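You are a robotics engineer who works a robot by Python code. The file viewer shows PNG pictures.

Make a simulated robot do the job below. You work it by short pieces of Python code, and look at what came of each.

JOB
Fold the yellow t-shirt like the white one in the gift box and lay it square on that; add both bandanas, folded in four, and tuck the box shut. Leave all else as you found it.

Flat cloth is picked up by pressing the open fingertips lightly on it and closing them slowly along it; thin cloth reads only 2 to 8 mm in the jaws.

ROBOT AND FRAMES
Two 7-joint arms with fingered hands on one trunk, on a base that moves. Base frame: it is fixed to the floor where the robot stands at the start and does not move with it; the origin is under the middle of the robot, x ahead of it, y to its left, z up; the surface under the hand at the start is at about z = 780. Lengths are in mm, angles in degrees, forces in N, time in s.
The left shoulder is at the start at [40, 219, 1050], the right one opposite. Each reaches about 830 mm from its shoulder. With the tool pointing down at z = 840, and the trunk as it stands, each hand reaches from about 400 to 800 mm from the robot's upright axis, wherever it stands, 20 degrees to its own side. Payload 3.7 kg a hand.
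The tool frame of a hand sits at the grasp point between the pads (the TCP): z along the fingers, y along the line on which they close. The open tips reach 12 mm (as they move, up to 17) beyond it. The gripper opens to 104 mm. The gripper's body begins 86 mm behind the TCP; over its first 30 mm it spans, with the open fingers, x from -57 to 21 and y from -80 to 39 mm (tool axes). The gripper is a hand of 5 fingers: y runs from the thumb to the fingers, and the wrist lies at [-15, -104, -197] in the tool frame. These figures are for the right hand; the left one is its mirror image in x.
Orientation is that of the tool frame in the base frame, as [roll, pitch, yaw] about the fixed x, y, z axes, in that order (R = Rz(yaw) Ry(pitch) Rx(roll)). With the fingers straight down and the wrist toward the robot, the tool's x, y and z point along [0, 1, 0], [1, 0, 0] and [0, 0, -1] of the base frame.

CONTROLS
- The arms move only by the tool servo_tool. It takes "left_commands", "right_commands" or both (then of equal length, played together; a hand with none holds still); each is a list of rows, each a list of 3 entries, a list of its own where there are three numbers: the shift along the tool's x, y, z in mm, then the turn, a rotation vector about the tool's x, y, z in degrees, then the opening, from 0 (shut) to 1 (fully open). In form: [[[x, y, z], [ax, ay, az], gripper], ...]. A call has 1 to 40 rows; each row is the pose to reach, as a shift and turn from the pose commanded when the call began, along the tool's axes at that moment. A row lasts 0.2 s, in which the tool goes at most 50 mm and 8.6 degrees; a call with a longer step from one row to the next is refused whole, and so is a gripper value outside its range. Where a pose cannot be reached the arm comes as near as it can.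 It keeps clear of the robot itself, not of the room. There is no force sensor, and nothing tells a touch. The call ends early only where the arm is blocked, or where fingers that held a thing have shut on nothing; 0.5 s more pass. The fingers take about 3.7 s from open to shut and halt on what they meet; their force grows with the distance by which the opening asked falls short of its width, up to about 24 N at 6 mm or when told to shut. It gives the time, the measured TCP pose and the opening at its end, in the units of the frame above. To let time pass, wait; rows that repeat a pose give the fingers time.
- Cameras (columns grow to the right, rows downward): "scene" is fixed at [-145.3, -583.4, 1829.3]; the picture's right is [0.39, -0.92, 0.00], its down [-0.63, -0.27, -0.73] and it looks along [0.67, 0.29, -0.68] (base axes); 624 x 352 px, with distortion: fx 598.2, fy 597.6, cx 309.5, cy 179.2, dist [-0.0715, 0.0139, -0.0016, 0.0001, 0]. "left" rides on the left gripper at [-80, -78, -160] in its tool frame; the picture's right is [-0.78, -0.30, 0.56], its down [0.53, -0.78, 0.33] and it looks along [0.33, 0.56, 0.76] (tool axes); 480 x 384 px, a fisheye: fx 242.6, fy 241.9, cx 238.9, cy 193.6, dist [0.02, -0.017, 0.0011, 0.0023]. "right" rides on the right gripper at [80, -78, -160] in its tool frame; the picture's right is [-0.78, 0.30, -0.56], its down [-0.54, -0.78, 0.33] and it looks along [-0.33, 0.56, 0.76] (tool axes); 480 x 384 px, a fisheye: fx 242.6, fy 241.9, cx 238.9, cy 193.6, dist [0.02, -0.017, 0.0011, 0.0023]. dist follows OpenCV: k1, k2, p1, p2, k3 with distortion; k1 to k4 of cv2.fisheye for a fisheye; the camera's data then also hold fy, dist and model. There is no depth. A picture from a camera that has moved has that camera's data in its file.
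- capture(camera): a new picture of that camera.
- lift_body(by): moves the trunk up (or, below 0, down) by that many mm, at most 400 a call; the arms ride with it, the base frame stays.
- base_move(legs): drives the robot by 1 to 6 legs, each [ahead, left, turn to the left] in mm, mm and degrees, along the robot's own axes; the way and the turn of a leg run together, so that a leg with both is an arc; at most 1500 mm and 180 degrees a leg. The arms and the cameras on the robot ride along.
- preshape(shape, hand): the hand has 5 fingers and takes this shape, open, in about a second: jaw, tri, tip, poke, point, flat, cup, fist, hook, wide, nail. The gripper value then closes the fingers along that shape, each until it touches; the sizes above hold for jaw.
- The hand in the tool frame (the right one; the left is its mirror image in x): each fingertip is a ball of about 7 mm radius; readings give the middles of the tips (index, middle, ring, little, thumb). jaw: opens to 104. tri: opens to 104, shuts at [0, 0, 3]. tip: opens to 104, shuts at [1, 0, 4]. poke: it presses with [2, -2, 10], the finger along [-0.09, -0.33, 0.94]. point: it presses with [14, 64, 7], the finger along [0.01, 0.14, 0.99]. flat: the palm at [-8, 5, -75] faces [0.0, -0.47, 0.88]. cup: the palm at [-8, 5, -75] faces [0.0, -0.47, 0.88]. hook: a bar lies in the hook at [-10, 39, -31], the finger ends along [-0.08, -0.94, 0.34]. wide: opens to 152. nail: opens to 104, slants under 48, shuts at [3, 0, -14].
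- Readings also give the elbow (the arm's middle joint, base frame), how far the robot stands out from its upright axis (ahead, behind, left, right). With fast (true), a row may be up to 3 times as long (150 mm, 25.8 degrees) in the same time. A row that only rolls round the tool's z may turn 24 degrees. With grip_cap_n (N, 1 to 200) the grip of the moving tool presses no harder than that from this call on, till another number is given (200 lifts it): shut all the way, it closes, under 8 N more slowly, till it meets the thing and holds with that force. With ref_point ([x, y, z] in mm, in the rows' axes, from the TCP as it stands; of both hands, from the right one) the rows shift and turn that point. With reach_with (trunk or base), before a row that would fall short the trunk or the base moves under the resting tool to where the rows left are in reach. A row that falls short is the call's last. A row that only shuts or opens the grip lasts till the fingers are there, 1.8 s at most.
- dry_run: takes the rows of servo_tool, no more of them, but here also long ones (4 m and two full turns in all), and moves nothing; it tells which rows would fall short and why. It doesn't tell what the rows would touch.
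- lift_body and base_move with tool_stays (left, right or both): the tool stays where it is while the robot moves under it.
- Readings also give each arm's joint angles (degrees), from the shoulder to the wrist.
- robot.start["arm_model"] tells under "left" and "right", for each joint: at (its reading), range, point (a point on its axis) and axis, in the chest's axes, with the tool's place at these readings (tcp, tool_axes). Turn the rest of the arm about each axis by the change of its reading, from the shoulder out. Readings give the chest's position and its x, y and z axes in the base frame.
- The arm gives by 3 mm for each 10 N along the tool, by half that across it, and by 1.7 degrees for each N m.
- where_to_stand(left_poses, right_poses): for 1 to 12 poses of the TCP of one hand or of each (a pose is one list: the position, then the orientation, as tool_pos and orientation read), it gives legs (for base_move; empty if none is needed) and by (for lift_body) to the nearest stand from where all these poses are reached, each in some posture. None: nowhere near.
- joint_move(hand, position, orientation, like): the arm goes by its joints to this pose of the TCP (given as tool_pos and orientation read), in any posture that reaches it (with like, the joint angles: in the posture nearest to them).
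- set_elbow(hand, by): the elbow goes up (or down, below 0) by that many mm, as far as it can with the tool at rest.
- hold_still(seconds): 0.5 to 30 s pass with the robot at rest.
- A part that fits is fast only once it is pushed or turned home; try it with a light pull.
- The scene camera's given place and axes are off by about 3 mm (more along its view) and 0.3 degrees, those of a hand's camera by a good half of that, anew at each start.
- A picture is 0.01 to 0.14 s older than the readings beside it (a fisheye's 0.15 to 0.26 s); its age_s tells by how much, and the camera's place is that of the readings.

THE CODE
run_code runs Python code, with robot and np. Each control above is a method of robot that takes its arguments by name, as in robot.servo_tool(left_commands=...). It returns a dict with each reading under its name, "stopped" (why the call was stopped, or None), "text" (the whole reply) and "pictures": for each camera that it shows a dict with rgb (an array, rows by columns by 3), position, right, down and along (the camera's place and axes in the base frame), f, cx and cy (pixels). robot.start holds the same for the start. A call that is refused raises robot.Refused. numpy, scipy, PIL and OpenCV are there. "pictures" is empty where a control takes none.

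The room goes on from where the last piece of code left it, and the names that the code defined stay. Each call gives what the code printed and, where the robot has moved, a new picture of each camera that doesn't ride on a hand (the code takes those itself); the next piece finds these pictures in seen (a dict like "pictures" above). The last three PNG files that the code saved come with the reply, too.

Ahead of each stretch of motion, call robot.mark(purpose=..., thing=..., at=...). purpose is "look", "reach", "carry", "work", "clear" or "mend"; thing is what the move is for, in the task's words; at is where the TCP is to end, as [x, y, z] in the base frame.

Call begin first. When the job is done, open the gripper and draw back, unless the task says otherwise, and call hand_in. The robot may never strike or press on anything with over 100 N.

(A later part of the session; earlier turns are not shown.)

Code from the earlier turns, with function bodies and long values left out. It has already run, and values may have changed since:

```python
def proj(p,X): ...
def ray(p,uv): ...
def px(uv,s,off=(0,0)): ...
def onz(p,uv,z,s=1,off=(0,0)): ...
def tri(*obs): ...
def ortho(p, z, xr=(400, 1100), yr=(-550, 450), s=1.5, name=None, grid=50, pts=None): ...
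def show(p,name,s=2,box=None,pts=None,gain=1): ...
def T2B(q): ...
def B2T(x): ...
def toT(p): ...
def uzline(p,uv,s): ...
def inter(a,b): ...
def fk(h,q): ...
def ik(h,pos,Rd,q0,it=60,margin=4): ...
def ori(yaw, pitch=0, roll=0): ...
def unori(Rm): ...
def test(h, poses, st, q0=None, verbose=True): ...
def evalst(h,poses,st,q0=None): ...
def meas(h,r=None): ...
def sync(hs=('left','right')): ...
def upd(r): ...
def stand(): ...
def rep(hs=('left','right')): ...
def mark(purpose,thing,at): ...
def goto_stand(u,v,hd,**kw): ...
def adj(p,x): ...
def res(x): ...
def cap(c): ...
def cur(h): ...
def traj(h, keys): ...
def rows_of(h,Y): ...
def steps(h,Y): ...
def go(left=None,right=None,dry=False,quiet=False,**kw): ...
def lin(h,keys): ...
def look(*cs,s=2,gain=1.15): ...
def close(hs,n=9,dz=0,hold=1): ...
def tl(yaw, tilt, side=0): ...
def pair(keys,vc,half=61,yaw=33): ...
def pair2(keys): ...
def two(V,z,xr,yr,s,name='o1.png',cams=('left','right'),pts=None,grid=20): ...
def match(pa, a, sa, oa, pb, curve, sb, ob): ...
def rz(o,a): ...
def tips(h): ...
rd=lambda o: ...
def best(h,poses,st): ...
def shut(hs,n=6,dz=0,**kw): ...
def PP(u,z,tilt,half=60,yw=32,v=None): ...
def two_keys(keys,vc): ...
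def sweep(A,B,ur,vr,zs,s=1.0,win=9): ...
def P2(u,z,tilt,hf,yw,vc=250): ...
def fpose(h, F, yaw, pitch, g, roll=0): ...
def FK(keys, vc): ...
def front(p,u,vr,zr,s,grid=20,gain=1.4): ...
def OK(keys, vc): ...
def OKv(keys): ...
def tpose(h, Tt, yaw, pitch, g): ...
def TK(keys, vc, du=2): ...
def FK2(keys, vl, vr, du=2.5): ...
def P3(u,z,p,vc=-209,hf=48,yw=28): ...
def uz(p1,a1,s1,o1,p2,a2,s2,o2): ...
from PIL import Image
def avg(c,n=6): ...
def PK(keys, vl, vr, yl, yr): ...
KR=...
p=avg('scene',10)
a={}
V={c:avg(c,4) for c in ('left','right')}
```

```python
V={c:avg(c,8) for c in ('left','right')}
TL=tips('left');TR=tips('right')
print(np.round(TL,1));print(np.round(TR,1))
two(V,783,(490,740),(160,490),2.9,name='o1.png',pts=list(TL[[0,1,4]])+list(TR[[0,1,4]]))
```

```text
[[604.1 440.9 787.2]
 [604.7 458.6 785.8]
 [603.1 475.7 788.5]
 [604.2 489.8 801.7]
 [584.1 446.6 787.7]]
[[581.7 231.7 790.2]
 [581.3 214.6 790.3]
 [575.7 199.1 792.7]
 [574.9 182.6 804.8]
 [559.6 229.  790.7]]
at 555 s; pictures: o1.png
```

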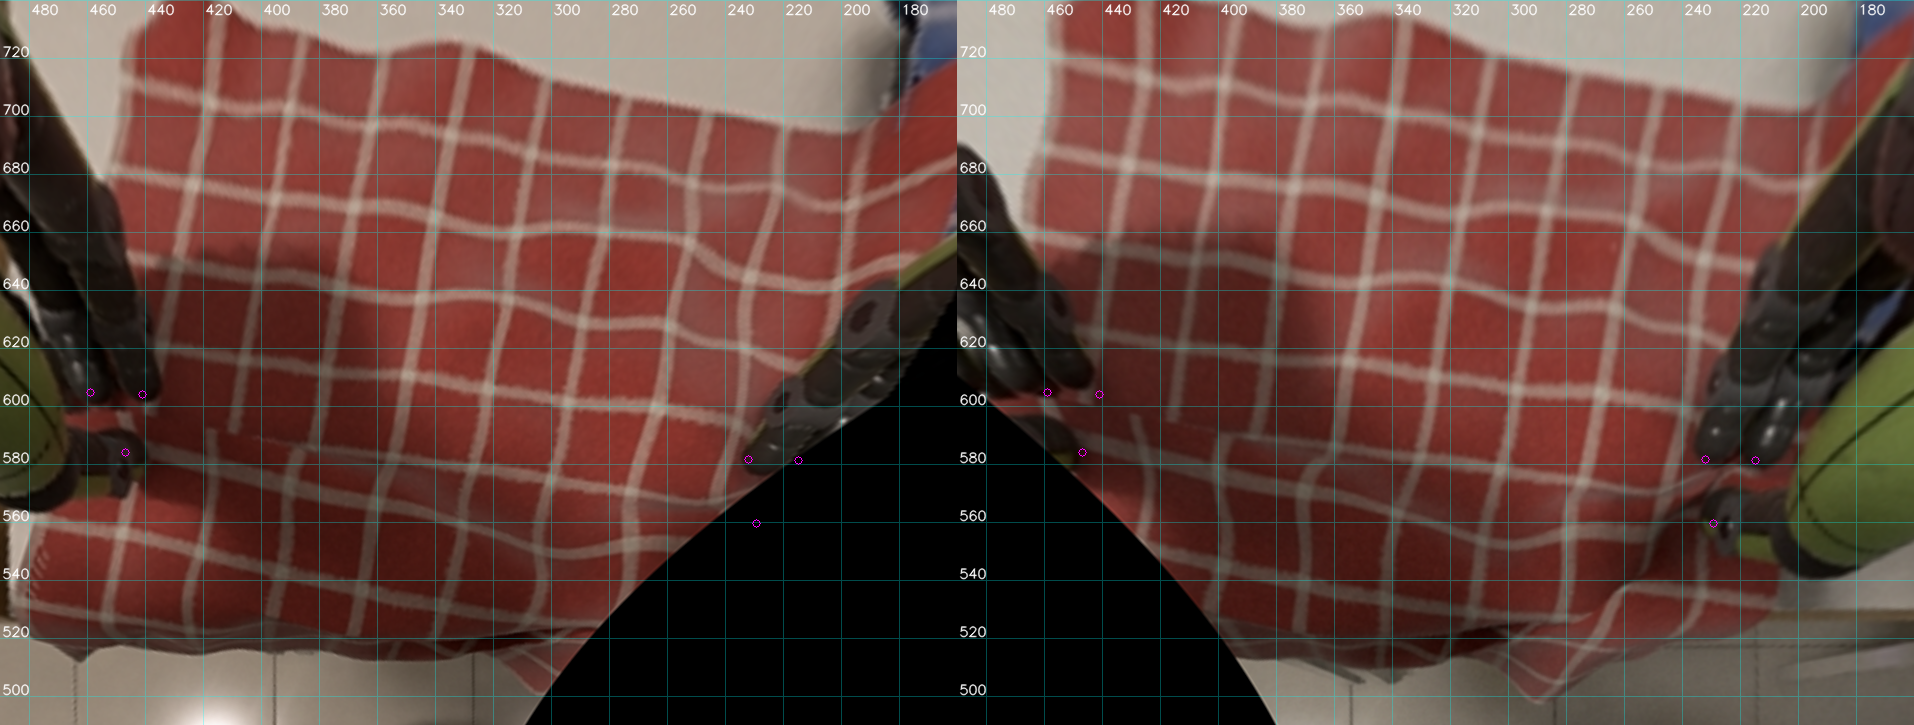

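```python
r=shut(('left','right'),4,grip_cap_n=12)
KL=[(2,[592,448,802,0,3,0,0]),(6,[607,447,853,0,3,0,0]),(10,[650,445,900,0,3,0,0]),(16,[712,443,920,0,3,0,0])]
KR=[(2,[570,226,804,-6,3,0,0]),(6,[590,224,855,-4,3,0,0]),(10,[640,222,902,-2,3,0,0]),(16,[710,220,922,0,3,0,0])]
go(left=KL,right=KR,dry=True)
```

```text
t 556.3 stopped None stand [1.3960e+02 2.9940e+02 3.0000e-01 1.1487e+03]
  left [589.2 447.5 788.1] [0.2 3.3 0. ] w 10.6 | meas-cmd [-0.8 -0.5  1.6] q [ 61  47 -91 120  20 -73  85] elb [ 382.  735. 1036.]
  right [567.1 226.8 792.1] [-6.2  3.4  0.2] w 10.9 | meas-cmd [0.1 0.8 3.1] q [ 62  31 -94 118  20 -90  97] elb [ 428.  -68. 1015.]
  wall 6s
left [[-5.9, 12.2, 3.2], [11.2, 11.5, 3.3], [27.6, 8.5, 0.0], [43.0, 11.7, -12.0], [-0.7, -1.9, 0.2]]
right [[6.3, 11.1, 2.8], [-11.0, 12.3, 2.9], [-26.9, 8.5, 0.0], [-42.4, 11.4, -11.9], [0.9, -2.3, 0.3]]
{'left': (np.float64(17.7), np.float64(0.0)), 'right': (np.float64(18.9), np.float64(0.7))}
every row is in reach
left fingertips at the last pose, as now bent (base frame): [[790.0, 298.0, 918.0], [793.0, 315.0, 918.0], [794.0, 332.0, 921.0], [798.0, 346.0, 934.0], [778.0, 305.0, 920.0]]
right fingertips at the last pose, as now bent (base frame): [[749.0, 91.0, 920.0], [747.0, 74.0, 920.0], [740.0, 59.0, 923.0], [740.0, 44.0, 935.0], [735.0, 89.0, 923.0]]
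at 556 s; pictures: scene
```

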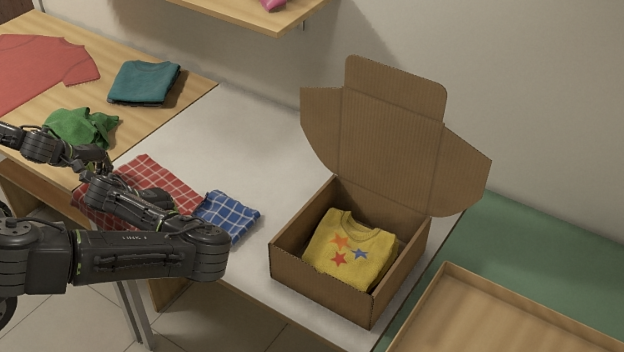

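```python
mark('work','red bandana',(710,220,922))
r=go(left=KL,right=KR)
V={c:avg(c,4) for c in ('left','right','scene')}
show(V['left'],'left.png',2,gain=1.15); show(V['right'],'right.png',2,gain=1.15); show(V['scene'],'scene_z.png',6,(80,90,300,270))
```

```text
t 560.5 stopped None stand [1.3960e+02 2.9940e+02 3.0000e-01 1.1484e+03]
  left [710.9 442.6 919.8] [0.2 3.1 0. ] w 9.9 | meas-cmd [-1.1 -0.4 -0.2] q [ 79  40 -82 101  46 -74  66] elb [ 433.  703. 1102.]
  right [708.7 220.2 922.6] [0.1 3.1 0.1] w 10.2 | meas-cmd [-1.3  0.2  0.6] q [ 79  29 -82  98  44 -79  70] elb [ 462.  -59. 1099.]
  wall 20s
at 561 s; pictures: scene, left.png, right.png, scene_z.png
```

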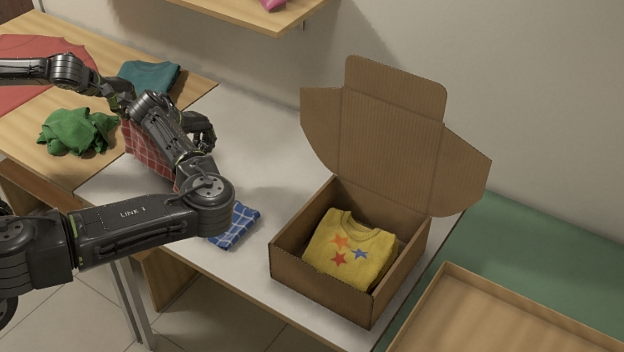

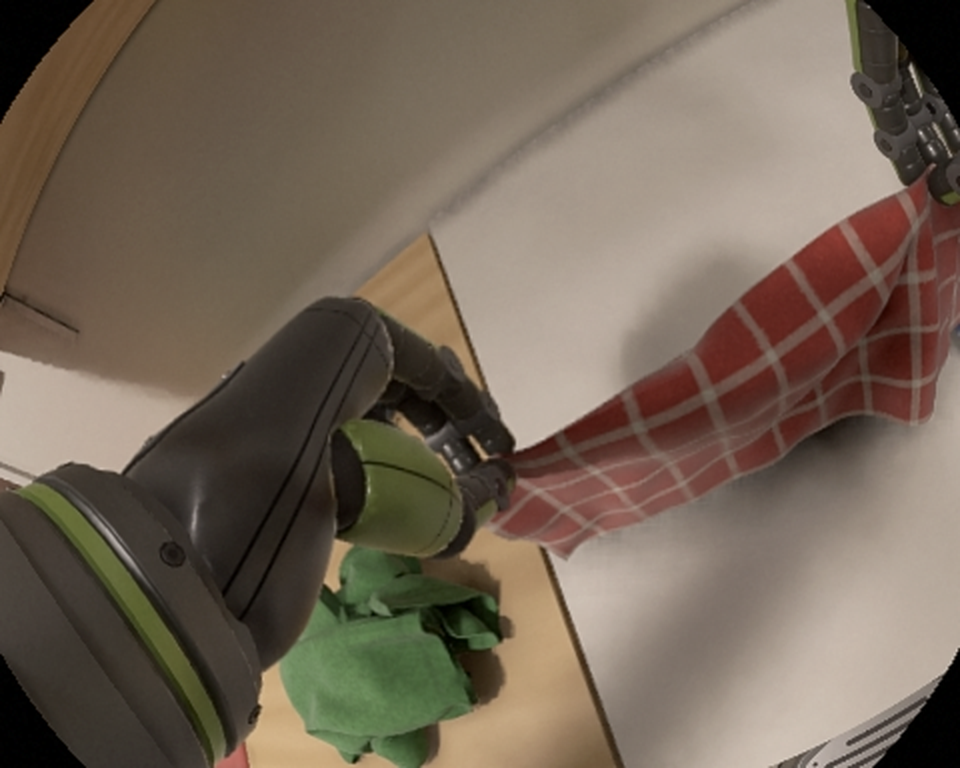

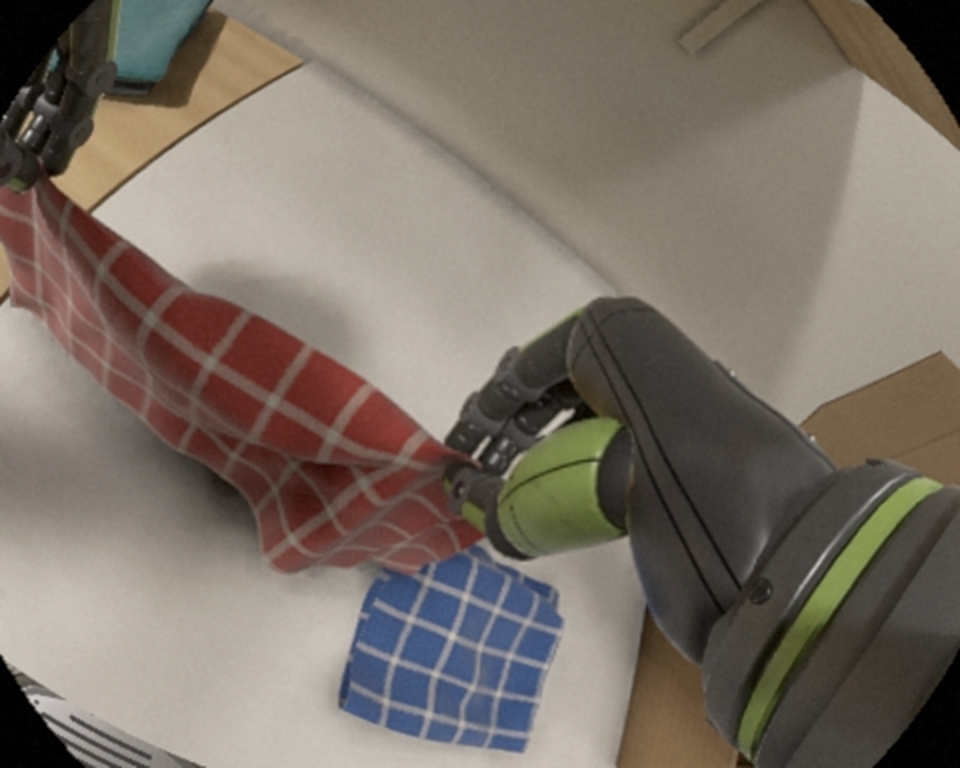

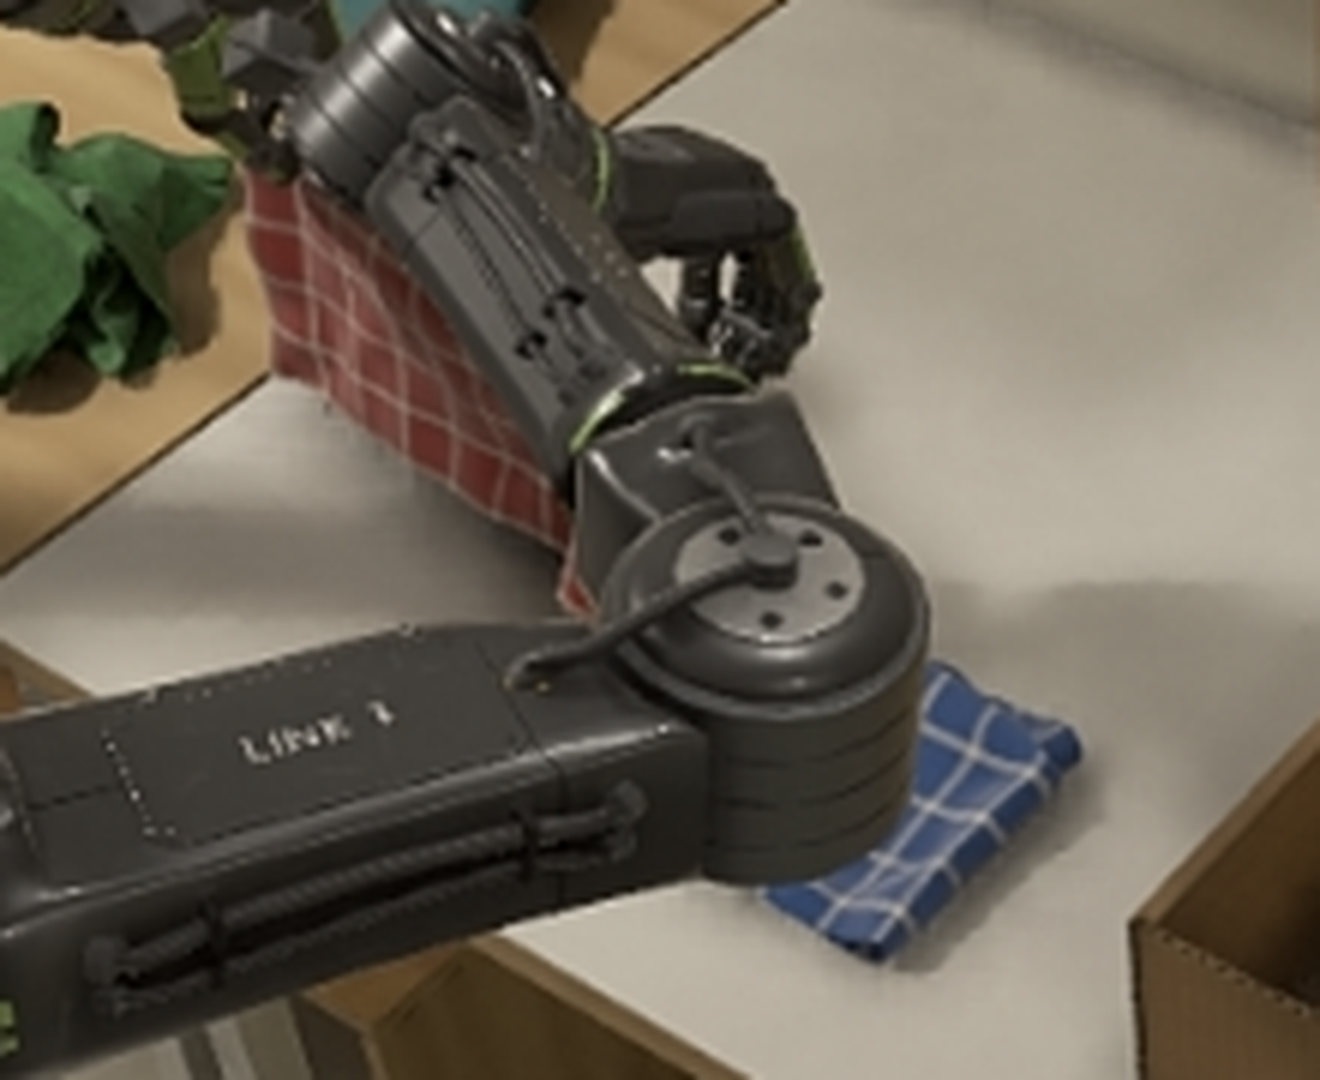

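```python
V={c:avg(c,8) for c in ('left','right')}
print(tri((V['left'],(922,423),2),(V['right'],(283,573),2)))
print(tri((V['left'],(567,558),2),(V['right'],(12,306),2)))
print(tri((V['left'],(737,475),2),(V['right'],(182,450),2)))
Image.fromarray(np.vstack([front(V[c],705,(130,520),(770,940),3.5) for c in ('left','right')])).save('o1.png')
show(V['right'],'right.png',6,(80,170,300,384),gain=1.3)
```

```text
(array([660.1, 245.7, 785.7]), [1.2, 1.2])
(array([693.6, 463.3, 819.2]), [0.3, 0.3])
(array([746.6, 355.2, 583.1]), [0.5, 0.5])
at 561 s; pictures: o1.png, right.png
```

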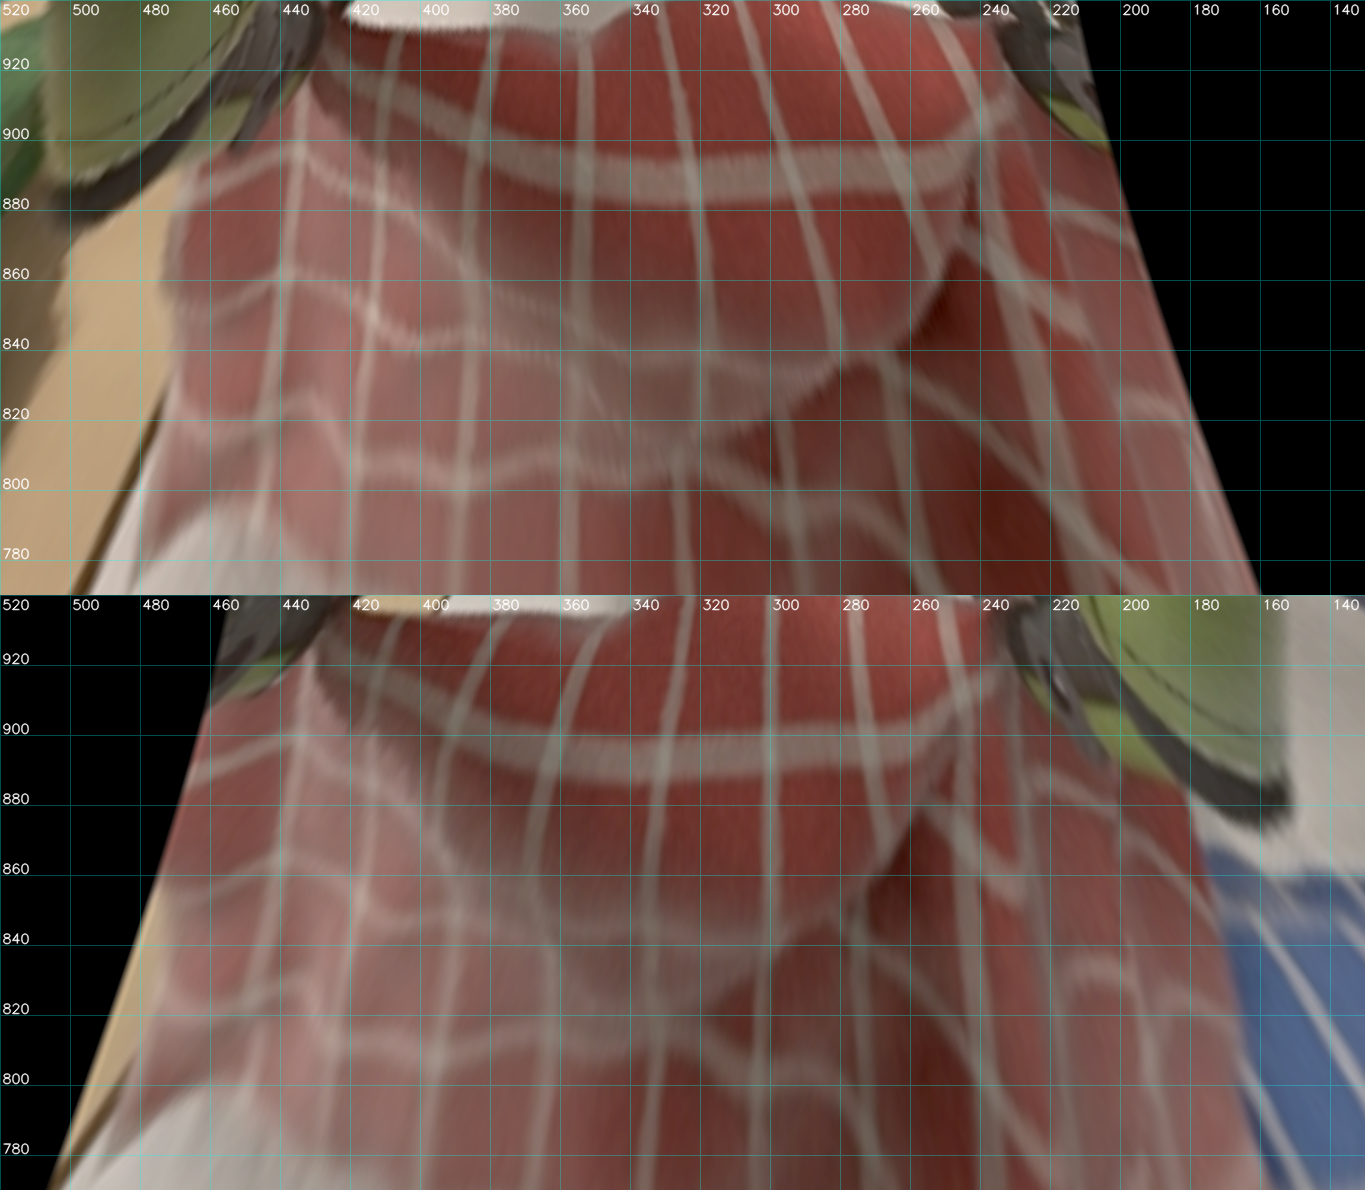

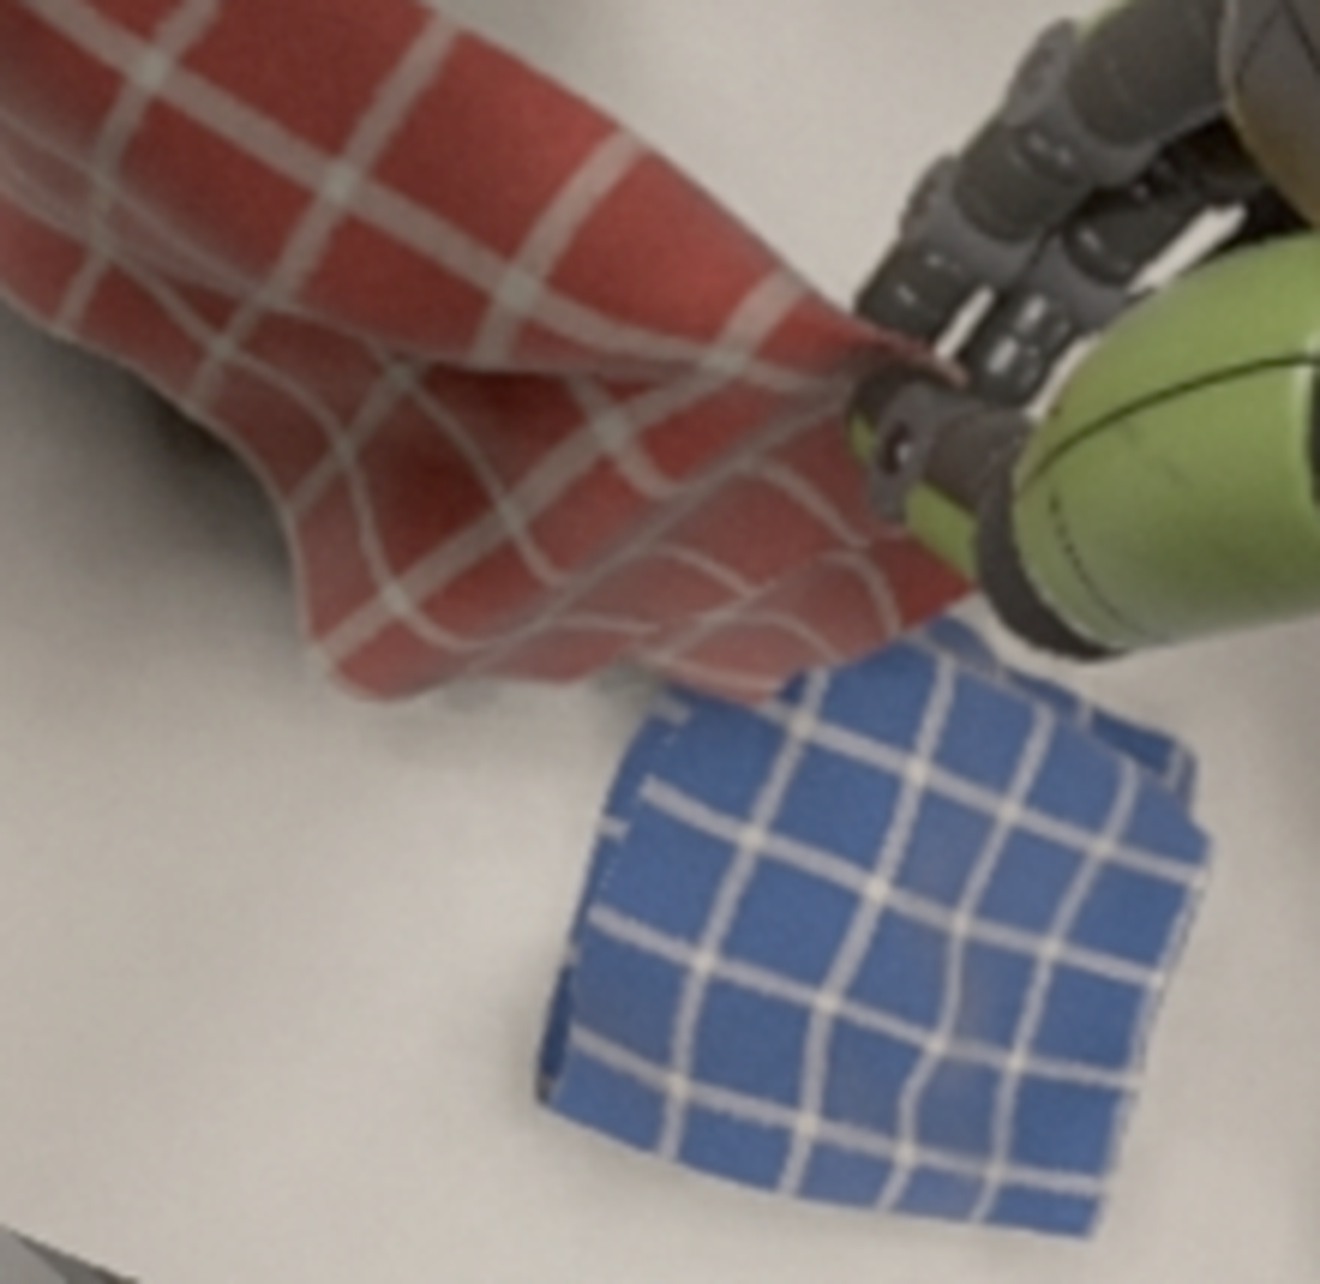

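```python
KL=[(7,[728,447,930,0,38,0,0])]
KR=[(7,[728,217,932,0,38,0,0])]
go(left=KL,right=KR,dry=True)
# check the end of the lay-down too
KL2=KL+[(10,[726,447,912,0,40,0,0]),(22,[585,447,804,0,45,0,0])]
KR2=KR+[(10,[726,217,914,0,40,0,0]),(22,[585,217,807,0,45,0,0])]
go(left=KL2,right=KR2,dry=True)
```

```text
{'left': (np.float64(3.7), np.float64(6.8)), 'right': (np.float64(4.0), np.float64(6.8))}
every row is in reach
left fingertips at the last pose, as now bent (base frame): [[806.0, 299.0, 935.0], [807.0, 316.0, 935.0], [808.0, 333.0, 935.0], [804.0, 349.0, 947.0], [795.0, 306.0, 929.0]]
right fingertips at the last pose, as now bent (base frame): [[766.0, 85.0, 937.0], [763.0, 68.0, 937.0], [756.0, 53.0, 938.0], [747.0, 40.0, 948.0], [752.0, 83.0, 931.0]]
{'left': (np.float64(20.0), np.float64(6.4)), 'right': (np.float64(19.9), np.float64(6.4))}
every row is in reach
left fingertips at the last pose, as now bent (base frame): [[665.0, 325.0, 811.0], [666.0, 342.0, 810.0], [667.0, 359.0, 810.0], [662.0, 376.0, 820.0], [654.0, 332.0, 803.0]]
right fingertips at the last pose, as now bent (base frame): [[625.0, 111.0, 813.0], [622.0, 95.0, 813.0], [615.0, 80.0, 813.0], [605.0, 66.0, 823.0], [612.0, 109.0, 805.0]]
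at 561 s; pictures: scene
```

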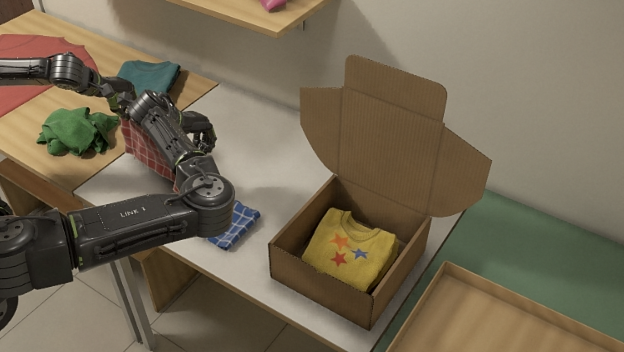

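```python
mark('work','red bandana',(728,217,932))
r=go(left=KL,right=KR)
V={c:avg(c,4) for c in ('left','right','scene')}
show(V['left'],'left.png',2,gain=1.15); show(V['right'],'right.png',2,gain=1.15)
Image.fromarray(np.vstack([front(V[c],730,(130,520),(770,950),3.2) for c in ('left','right')])).save('o1.png')
```

```text
t 562.5 stopped None stand [1.3960e+02 2.9940e+02 3.0000e-01 1.1491e+03]
  left [726.7 447.  930.1] [ 0.3 37.7 -0.1] w 9.9 | meas-cmd [-1.3  0.   0.1] q [ 66  45 -85 114  -6 -69  89] elb [ 398.  727. 1053.]
  right [726.9 217.5 932.8] [ 0.1 37.9  0. ] w 9.9 | meas-cmd [-1.1  0.5  0.8] q [ 70  33 -90 110  -5 -77  91] elb [ 441.  -79. 1056.]
  wall 9s
at 563 s; pictures: scene, left.png, right.png, o1.png
```

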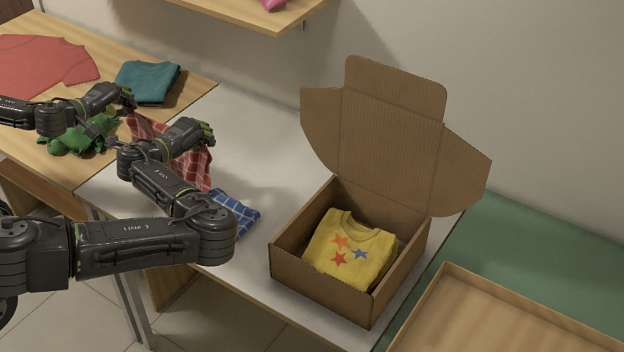

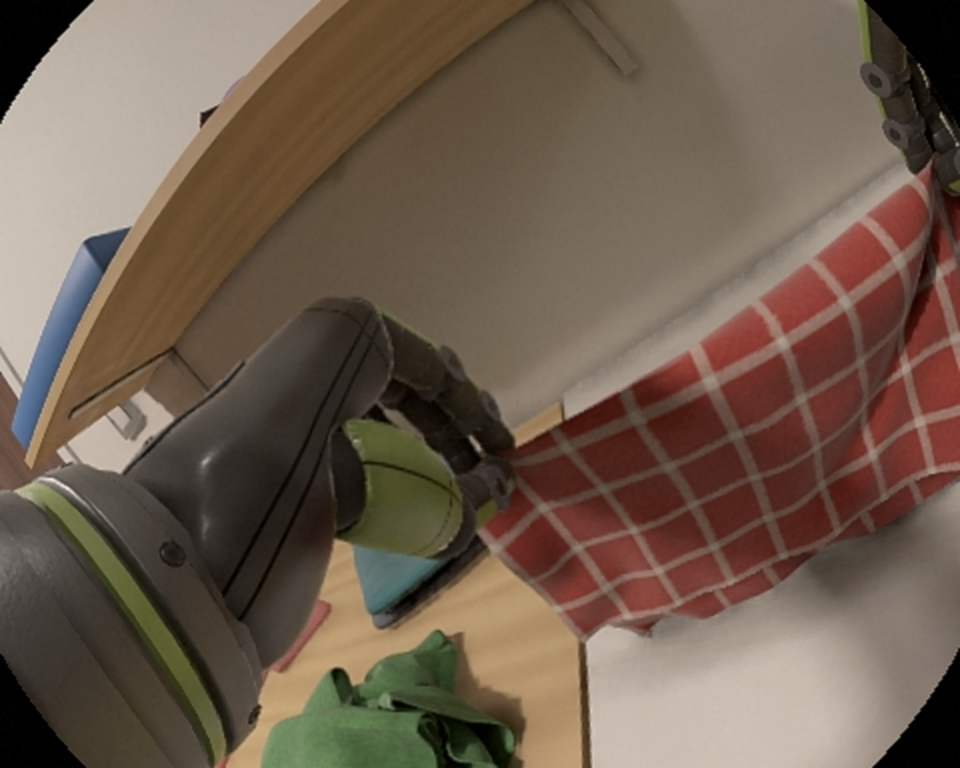

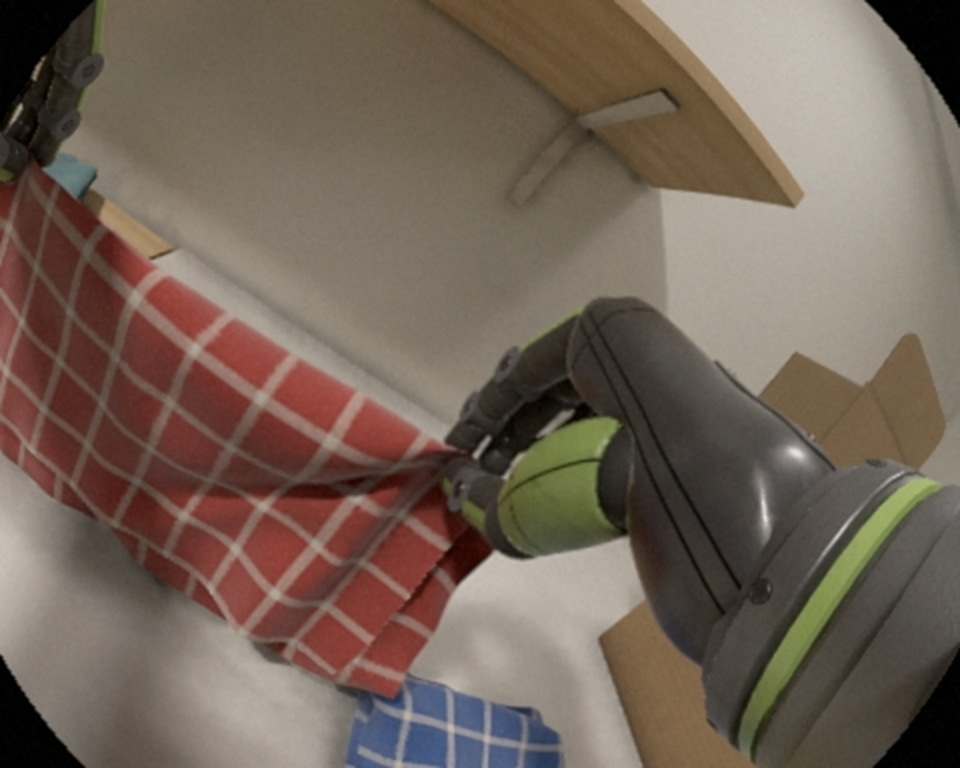

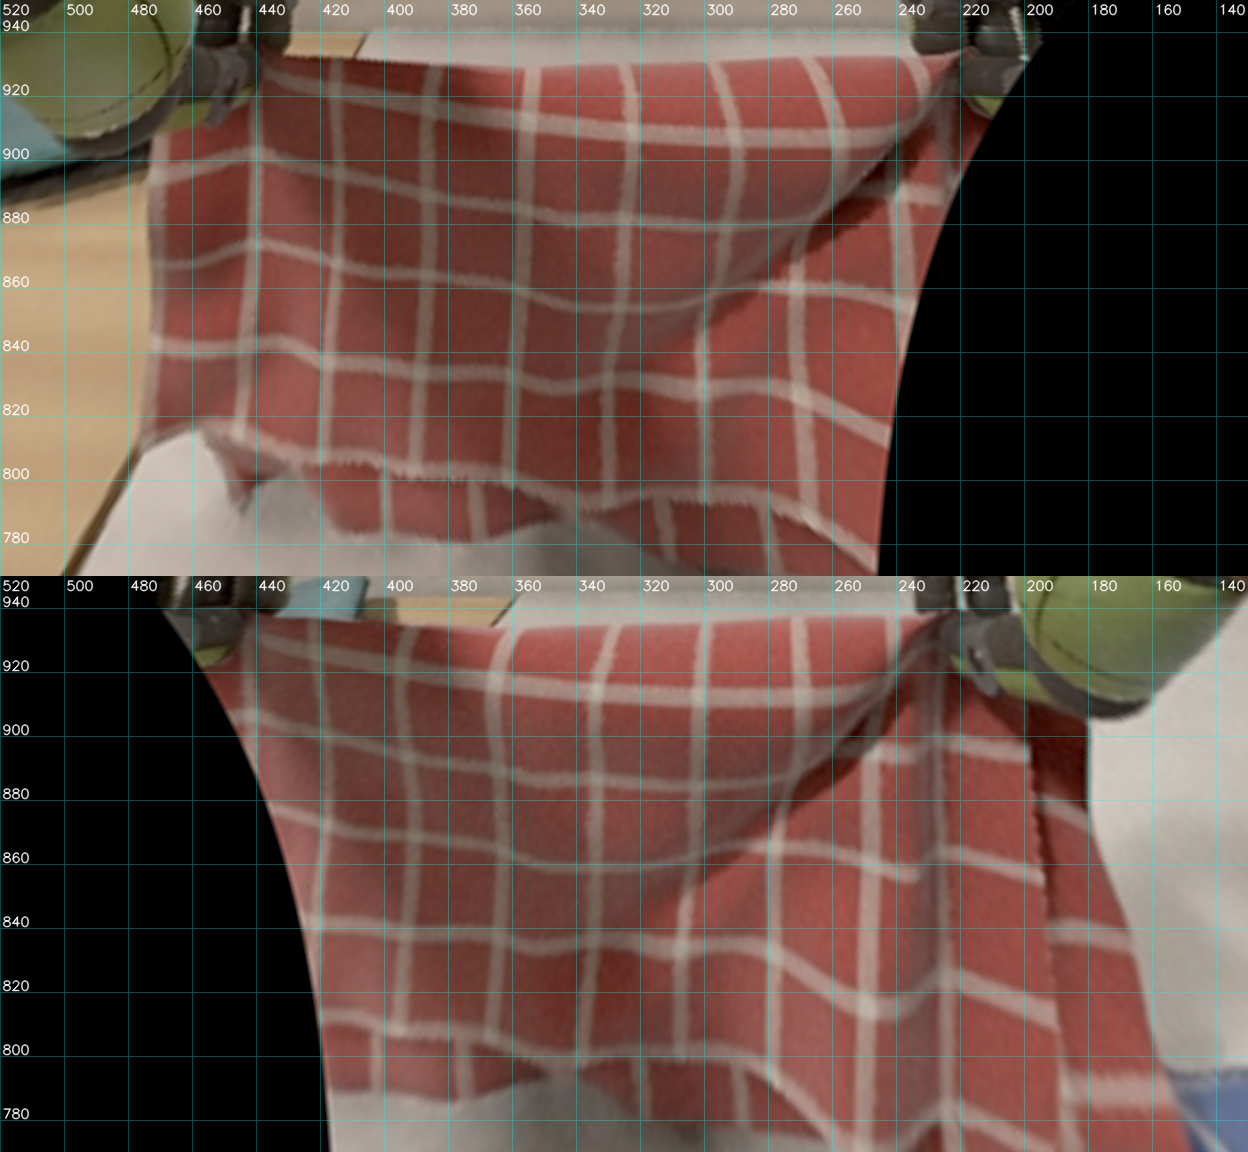

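```python
KL=[(3,[724,447,912,0,40,0,0]),(7,[690,447,884,0,42,0,0]),(11,[640,447,846,0,44,0,0]),(15,[600,447,814,0,45,0,0]),(18,[583,447,802,0,45,0,0])]
KR=[(3,[724,217,915,0,40,0,0]),(7,[690,217,887,0,42,0,0]),(11,[640,218,849,0,44,0,0]),(15,[599,219,817,0,45,0,0]),(18,[581,219,805,0,45,0,0])]
mark('work','red bandana',(581,219,805))
r=go(left=KL,right=KR)
V={c:avg(c,4) for c in ('left','right','scene')}
show(V['left'],'left.png',2,gain=1.15); show(V['right'],'right.png',2,gain=1.15)
two(V,788,(520,780),(130,490),2.6,name='o1.png')
```

```text
t 566.6 stopped None stand [1.3960e+02 2.9940e+02 3.0000e-01 1.1489e+03]
  left [581.9 446.8 802.3] [-0.3 45.   0.3] w 9.9 | meas-cmd [-1.1 -0.2  0.3] q [ 41  47 -99 120 -48 -83 107] elb [331. 734. 973.]
  right [579.6 219.1 805.5] [ 0.1 45.2 -0.1] w 6.3 | meas-cmd [-1.4  0.1  0.5] q [  48   32 -107  116  -42  -94  105] elb [384. -75. 960.]
  wall 15s
at 567 s; pictures: scene, left.png, right.png, o1.png
```

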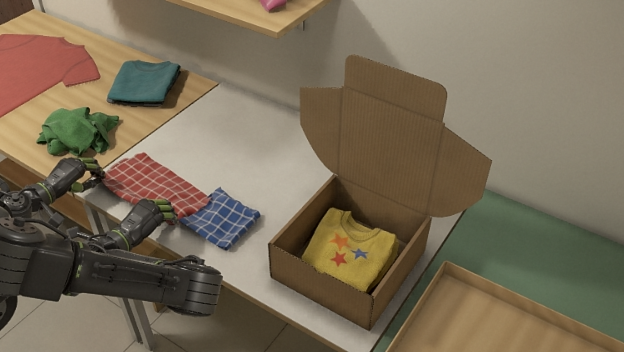

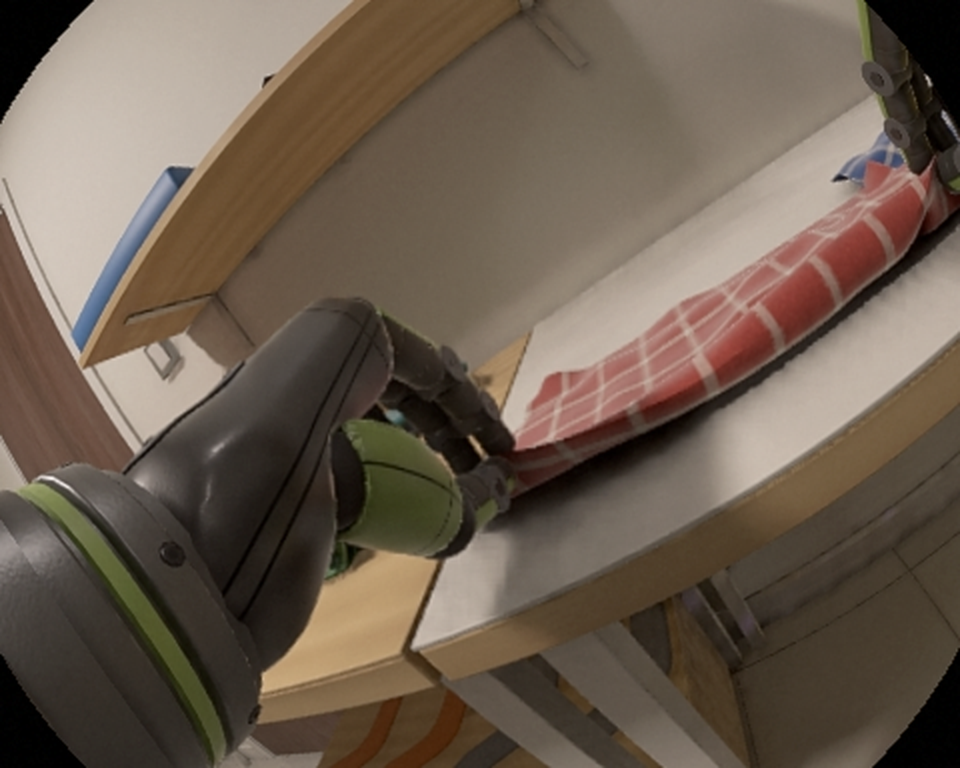

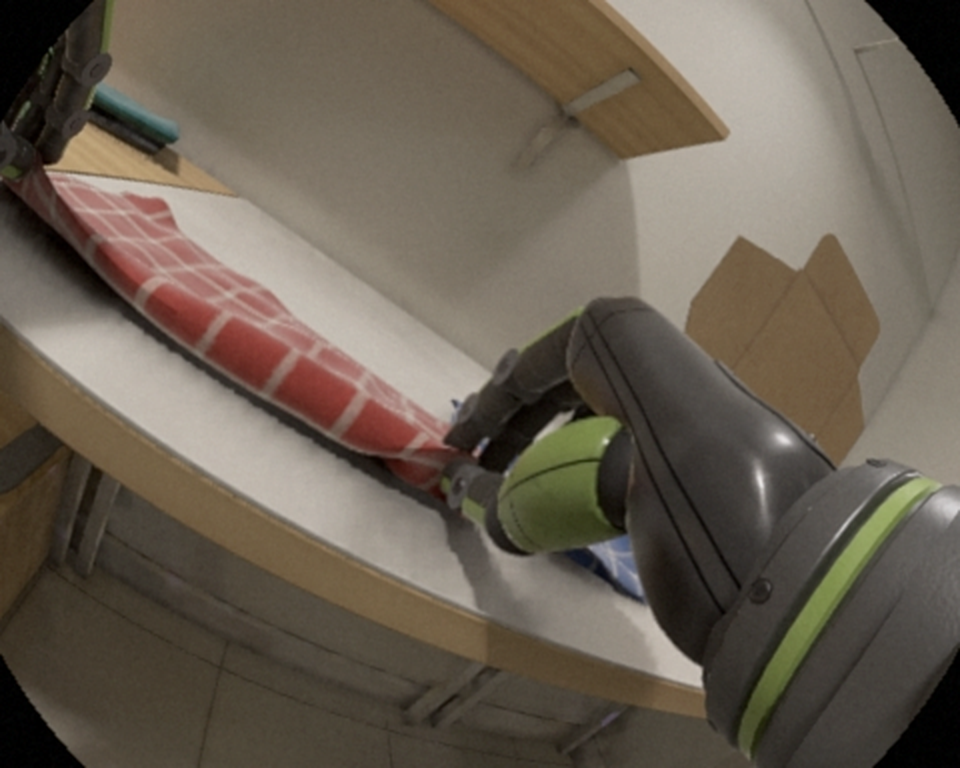

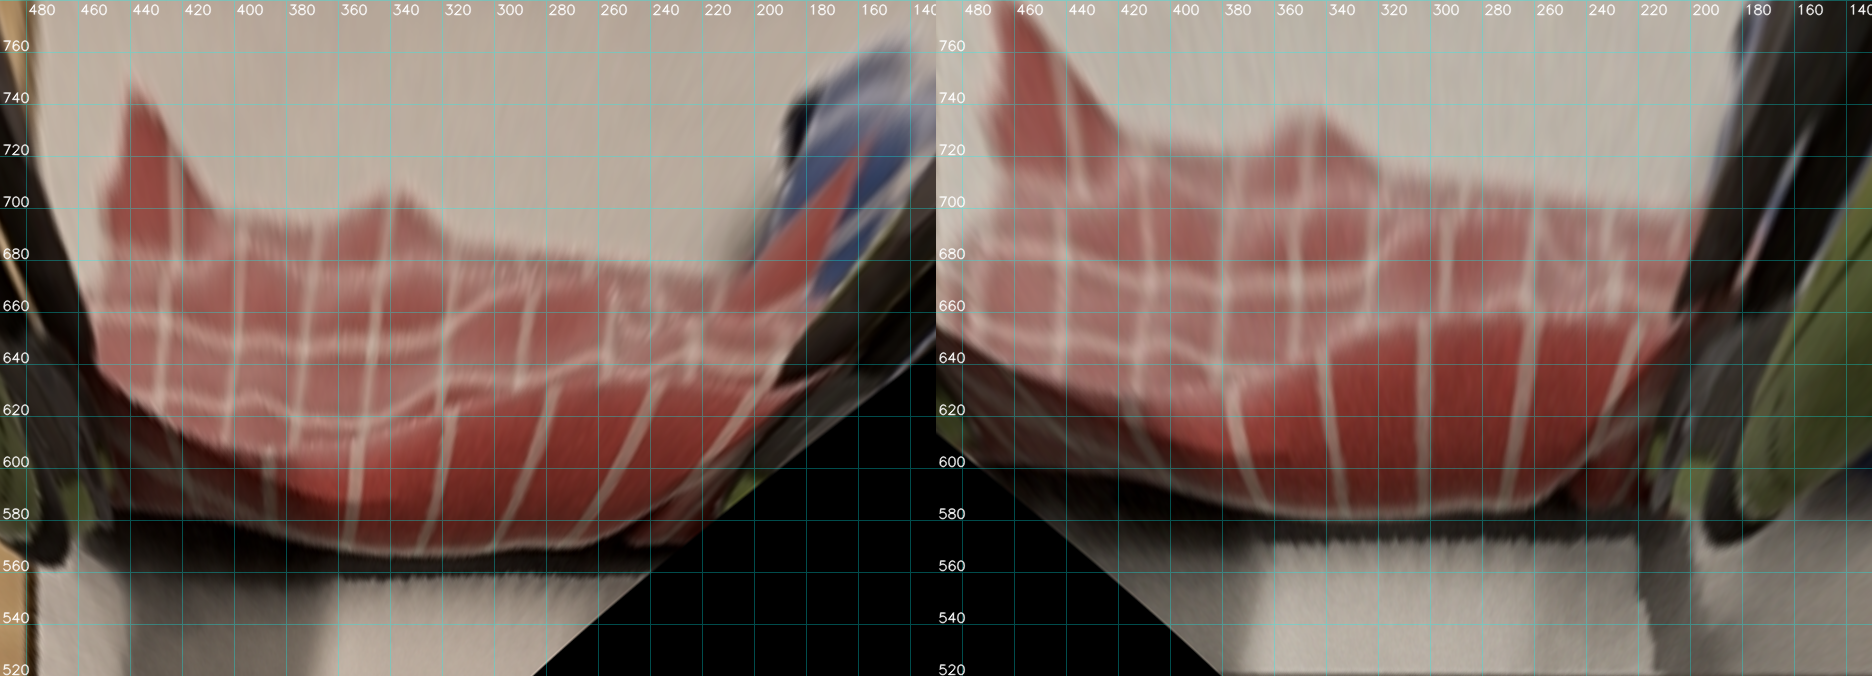

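```python
KL=[(3,[578,447,806,0,43,0,.2]),(6,[552,447,816,0,38,0,.3]),(10,[548,436,858,-16,24,0,.38]),(23,[636,326,862,-90,3,0,.42])]
KR=[(3,[576,219,809,0,43,0,.2]),(6,[550,219,819,0,38,0,.3]),(10,[548,205,862,16,24,0,.38]),(23,[655,66,868,86,3,0,.40])]
go(left=KL,right=KR,dry=True)
```

```text
{'left': (np.float64(14.8), np.float64(7.6)), 'right': (np.float64(18.4), np.float64(7.2))}
every row is in reach
left fingertips at the last pose, as now bent (base frame): [[676.0, 194.0, 860.0], [693.0, 193.0, 861.0], [710.0, 192.0, 863.0], [725.0, 188.0, 876.0], [683.0, 207.0, 862.0]]
right fingertips at the last pose, as now bent (base frame): [[652.0, -42.0, 865.0], [668.0, -48.0, 866.0], [683.0, -55.0, 869.0], [698.0, -57.0, 881.0], [653.0, -56.0, 867.0]]
at 567 s; pictures: scene
```

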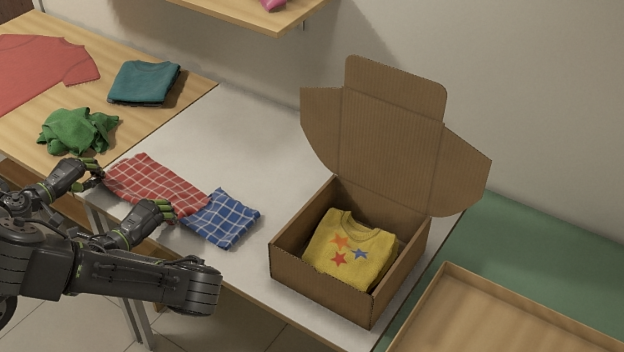

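```python
mark('reach','both bandanas',(636,326,862))
r=go(left=KL,right=KR)
V={c:avg(c,5) for c in ('left','right','scene')}
show(V['left'],'left.png',2,gain=1.15); show(V['right'],'right.png',2,gain=1.15)
two(V,787,(520,780),(10,490),2,name='o1.png')
```

```text
t 572.1 stopped None stand [1.3960e+02 2.9940e+02 3.0000e-01 1.1494e+03]
  left [634.5 324.4 862.8] [-90.    3.2  -0.1] w 43.6 | meas-cmd [-1.5 -1.6  0.8] q [  89   30 -106   84  124  -44  -54] elb [ 465.  656. 1138.]
  right [653.6  65.1 868.1] [86.   3.  -0.1] w 40.3 | meas-cmd [-1.4 -0.9  0.1] q [  90   51 -107   77  134  -58  -77] elb [ 396. -155. 1144.]
  wall 8s
at 572 s; pictures: scene, left.png, right.png, o1.png
```

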